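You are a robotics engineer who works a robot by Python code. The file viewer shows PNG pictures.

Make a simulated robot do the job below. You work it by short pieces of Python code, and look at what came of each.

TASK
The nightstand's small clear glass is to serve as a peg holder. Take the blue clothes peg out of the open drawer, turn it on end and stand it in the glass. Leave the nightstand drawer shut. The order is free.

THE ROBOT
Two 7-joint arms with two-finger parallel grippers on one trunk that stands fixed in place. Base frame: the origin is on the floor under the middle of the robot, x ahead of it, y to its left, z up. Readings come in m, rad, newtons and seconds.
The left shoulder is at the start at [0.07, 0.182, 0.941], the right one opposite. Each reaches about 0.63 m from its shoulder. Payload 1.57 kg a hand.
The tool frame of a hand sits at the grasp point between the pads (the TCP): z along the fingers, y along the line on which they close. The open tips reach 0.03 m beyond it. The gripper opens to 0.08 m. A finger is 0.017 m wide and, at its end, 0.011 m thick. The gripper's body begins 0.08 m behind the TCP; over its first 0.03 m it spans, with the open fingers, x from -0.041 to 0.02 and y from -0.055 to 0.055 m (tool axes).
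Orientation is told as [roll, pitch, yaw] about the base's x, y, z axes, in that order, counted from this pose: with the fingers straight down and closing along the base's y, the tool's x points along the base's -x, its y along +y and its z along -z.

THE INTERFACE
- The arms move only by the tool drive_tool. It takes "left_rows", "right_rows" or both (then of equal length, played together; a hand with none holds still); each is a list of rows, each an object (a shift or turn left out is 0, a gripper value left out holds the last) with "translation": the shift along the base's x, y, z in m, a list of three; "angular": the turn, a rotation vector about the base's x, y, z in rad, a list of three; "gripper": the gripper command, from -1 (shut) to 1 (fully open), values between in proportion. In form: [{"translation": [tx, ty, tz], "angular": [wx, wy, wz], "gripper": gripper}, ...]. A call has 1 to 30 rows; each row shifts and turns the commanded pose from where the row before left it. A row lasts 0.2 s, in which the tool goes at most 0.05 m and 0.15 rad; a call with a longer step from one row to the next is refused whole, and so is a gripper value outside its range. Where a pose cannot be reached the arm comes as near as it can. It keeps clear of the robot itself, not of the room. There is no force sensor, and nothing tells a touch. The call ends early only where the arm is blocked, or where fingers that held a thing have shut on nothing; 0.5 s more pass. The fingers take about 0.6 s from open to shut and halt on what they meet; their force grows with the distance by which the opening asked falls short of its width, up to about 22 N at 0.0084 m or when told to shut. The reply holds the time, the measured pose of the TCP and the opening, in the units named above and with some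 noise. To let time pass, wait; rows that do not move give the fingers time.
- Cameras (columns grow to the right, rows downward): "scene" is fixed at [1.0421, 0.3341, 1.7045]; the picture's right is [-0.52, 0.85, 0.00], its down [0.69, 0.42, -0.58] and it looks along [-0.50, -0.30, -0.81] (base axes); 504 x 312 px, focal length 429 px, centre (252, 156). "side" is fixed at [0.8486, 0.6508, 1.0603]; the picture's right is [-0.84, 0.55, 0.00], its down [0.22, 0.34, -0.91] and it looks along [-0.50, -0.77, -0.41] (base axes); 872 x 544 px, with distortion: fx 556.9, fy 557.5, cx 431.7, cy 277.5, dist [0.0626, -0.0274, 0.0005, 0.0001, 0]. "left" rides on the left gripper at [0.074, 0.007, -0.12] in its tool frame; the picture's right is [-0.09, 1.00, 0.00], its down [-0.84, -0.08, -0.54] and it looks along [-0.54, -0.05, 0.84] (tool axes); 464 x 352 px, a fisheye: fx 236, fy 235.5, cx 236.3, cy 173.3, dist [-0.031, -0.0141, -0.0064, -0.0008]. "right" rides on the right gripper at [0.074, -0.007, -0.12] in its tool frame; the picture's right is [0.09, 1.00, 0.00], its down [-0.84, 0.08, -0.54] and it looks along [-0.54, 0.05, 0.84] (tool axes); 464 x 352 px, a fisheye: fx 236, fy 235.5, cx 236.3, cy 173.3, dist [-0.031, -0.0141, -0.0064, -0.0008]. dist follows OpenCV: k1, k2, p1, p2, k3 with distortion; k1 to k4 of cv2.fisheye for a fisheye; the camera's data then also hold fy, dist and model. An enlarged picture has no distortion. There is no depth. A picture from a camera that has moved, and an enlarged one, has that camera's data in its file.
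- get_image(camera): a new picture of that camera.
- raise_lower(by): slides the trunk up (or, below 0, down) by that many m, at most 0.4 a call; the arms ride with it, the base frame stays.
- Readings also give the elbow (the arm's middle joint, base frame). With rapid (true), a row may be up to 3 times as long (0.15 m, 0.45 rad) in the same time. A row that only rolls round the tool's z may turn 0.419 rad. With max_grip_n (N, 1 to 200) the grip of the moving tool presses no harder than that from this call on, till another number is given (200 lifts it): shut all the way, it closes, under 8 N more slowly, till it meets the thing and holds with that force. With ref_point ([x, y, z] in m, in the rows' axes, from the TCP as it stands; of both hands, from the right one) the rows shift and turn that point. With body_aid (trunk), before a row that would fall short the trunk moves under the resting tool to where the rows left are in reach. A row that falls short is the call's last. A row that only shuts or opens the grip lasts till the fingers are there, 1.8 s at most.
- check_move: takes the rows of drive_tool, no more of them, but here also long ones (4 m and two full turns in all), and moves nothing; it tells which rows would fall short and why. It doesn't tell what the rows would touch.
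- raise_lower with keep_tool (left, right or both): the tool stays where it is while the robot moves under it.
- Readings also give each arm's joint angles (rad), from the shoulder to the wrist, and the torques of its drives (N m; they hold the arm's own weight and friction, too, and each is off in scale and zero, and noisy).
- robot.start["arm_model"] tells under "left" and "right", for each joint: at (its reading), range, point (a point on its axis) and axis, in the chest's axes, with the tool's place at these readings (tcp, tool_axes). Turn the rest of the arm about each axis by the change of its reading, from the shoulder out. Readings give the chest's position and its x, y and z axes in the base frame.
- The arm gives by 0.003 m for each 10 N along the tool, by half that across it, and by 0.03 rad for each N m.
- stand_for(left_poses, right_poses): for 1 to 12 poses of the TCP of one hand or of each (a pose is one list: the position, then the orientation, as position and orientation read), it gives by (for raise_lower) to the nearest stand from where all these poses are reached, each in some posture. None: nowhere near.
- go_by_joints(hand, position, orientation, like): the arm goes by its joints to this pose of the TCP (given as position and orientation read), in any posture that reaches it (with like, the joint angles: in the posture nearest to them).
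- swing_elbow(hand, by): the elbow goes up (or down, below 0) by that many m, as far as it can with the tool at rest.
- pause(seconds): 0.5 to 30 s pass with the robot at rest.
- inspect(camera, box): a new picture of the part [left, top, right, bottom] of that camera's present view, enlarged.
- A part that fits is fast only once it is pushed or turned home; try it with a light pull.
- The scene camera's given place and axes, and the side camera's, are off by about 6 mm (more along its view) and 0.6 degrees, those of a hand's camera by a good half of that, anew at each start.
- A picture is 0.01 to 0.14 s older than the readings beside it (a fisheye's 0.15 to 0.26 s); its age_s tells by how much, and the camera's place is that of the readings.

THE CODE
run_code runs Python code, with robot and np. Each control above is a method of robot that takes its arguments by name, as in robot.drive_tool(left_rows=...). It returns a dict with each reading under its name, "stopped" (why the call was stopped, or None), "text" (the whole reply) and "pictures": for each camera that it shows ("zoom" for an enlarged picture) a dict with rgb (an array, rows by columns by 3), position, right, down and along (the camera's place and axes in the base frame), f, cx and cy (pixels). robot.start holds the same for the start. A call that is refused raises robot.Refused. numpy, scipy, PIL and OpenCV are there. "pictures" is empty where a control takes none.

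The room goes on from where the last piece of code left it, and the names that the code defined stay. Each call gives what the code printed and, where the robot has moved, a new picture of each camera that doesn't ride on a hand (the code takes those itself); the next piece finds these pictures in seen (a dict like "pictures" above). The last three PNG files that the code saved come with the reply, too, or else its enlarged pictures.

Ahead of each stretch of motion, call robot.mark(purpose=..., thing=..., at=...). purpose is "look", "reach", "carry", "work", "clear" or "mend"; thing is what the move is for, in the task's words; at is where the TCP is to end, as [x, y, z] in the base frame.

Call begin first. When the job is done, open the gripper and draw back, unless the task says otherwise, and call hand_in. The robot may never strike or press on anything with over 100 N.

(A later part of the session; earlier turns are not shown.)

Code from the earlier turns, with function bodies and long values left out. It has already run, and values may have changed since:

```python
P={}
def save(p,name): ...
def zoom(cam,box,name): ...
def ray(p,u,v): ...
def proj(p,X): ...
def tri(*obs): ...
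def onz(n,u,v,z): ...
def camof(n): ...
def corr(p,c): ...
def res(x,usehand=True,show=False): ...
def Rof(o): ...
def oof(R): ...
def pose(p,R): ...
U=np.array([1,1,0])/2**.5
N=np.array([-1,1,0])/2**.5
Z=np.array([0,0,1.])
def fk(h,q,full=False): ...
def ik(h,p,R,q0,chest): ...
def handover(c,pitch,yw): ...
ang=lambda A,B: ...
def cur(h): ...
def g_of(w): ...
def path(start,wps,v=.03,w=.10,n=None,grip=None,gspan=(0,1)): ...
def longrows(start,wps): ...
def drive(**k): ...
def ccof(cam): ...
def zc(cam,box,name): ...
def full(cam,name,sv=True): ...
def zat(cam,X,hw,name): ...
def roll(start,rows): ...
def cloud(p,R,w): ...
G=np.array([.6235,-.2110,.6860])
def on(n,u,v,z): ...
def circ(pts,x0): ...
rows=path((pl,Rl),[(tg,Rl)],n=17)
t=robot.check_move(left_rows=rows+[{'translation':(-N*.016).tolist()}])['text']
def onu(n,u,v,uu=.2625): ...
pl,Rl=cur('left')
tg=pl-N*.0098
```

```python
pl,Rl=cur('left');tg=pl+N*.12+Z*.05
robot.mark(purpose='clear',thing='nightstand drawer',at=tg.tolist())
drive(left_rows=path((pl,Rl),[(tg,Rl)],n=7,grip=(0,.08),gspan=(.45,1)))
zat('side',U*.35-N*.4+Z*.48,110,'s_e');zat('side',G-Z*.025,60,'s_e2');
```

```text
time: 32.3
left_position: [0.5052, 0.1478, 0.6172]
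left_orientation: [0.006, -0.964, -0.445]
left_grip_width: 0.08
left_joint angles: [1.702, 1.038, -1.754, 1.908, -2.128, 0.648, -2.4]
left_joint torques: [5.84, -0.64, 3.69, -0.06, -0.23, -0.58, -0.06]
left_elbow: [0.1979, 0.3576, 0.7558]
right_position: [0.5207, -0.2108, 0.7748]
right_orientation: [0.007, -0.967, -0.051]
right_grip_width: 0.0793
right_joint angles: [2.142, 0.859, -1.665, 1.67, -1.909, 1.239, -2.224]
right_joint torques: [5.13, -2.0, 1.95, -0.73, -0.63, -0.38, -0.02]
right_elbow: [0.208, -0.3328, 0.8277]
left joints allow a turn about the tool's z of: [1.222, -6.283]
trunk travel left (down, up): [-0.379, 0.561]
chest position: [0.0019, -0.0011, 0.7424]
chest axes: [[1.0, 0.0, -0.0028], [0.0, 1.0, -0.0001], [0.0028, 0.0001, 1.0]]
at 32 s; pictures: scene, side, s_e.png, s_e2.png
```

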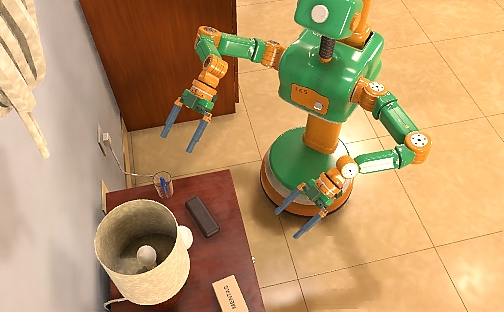

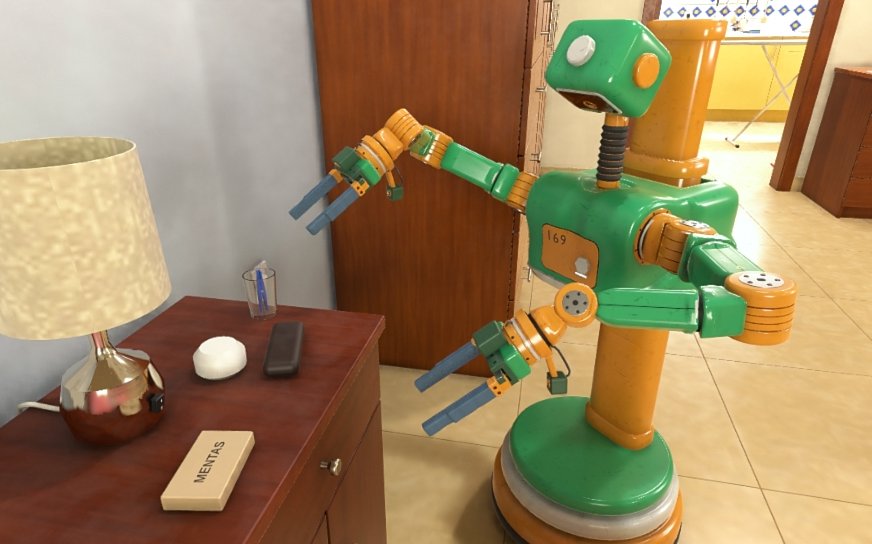

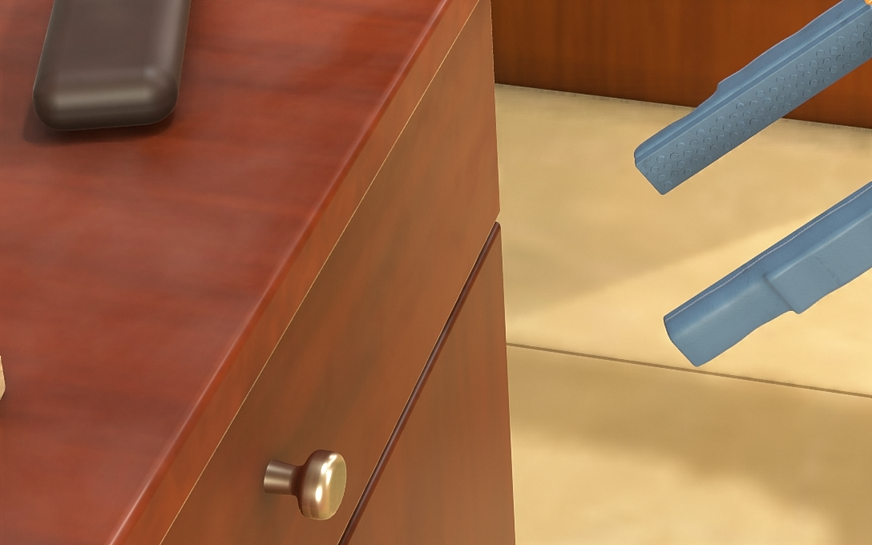

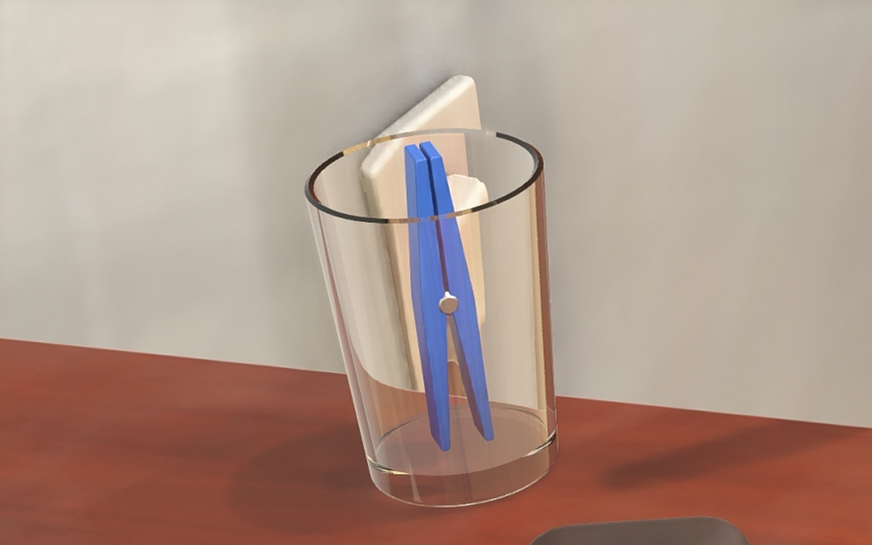

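Request:
hand_in()

```text
Handed in.
```

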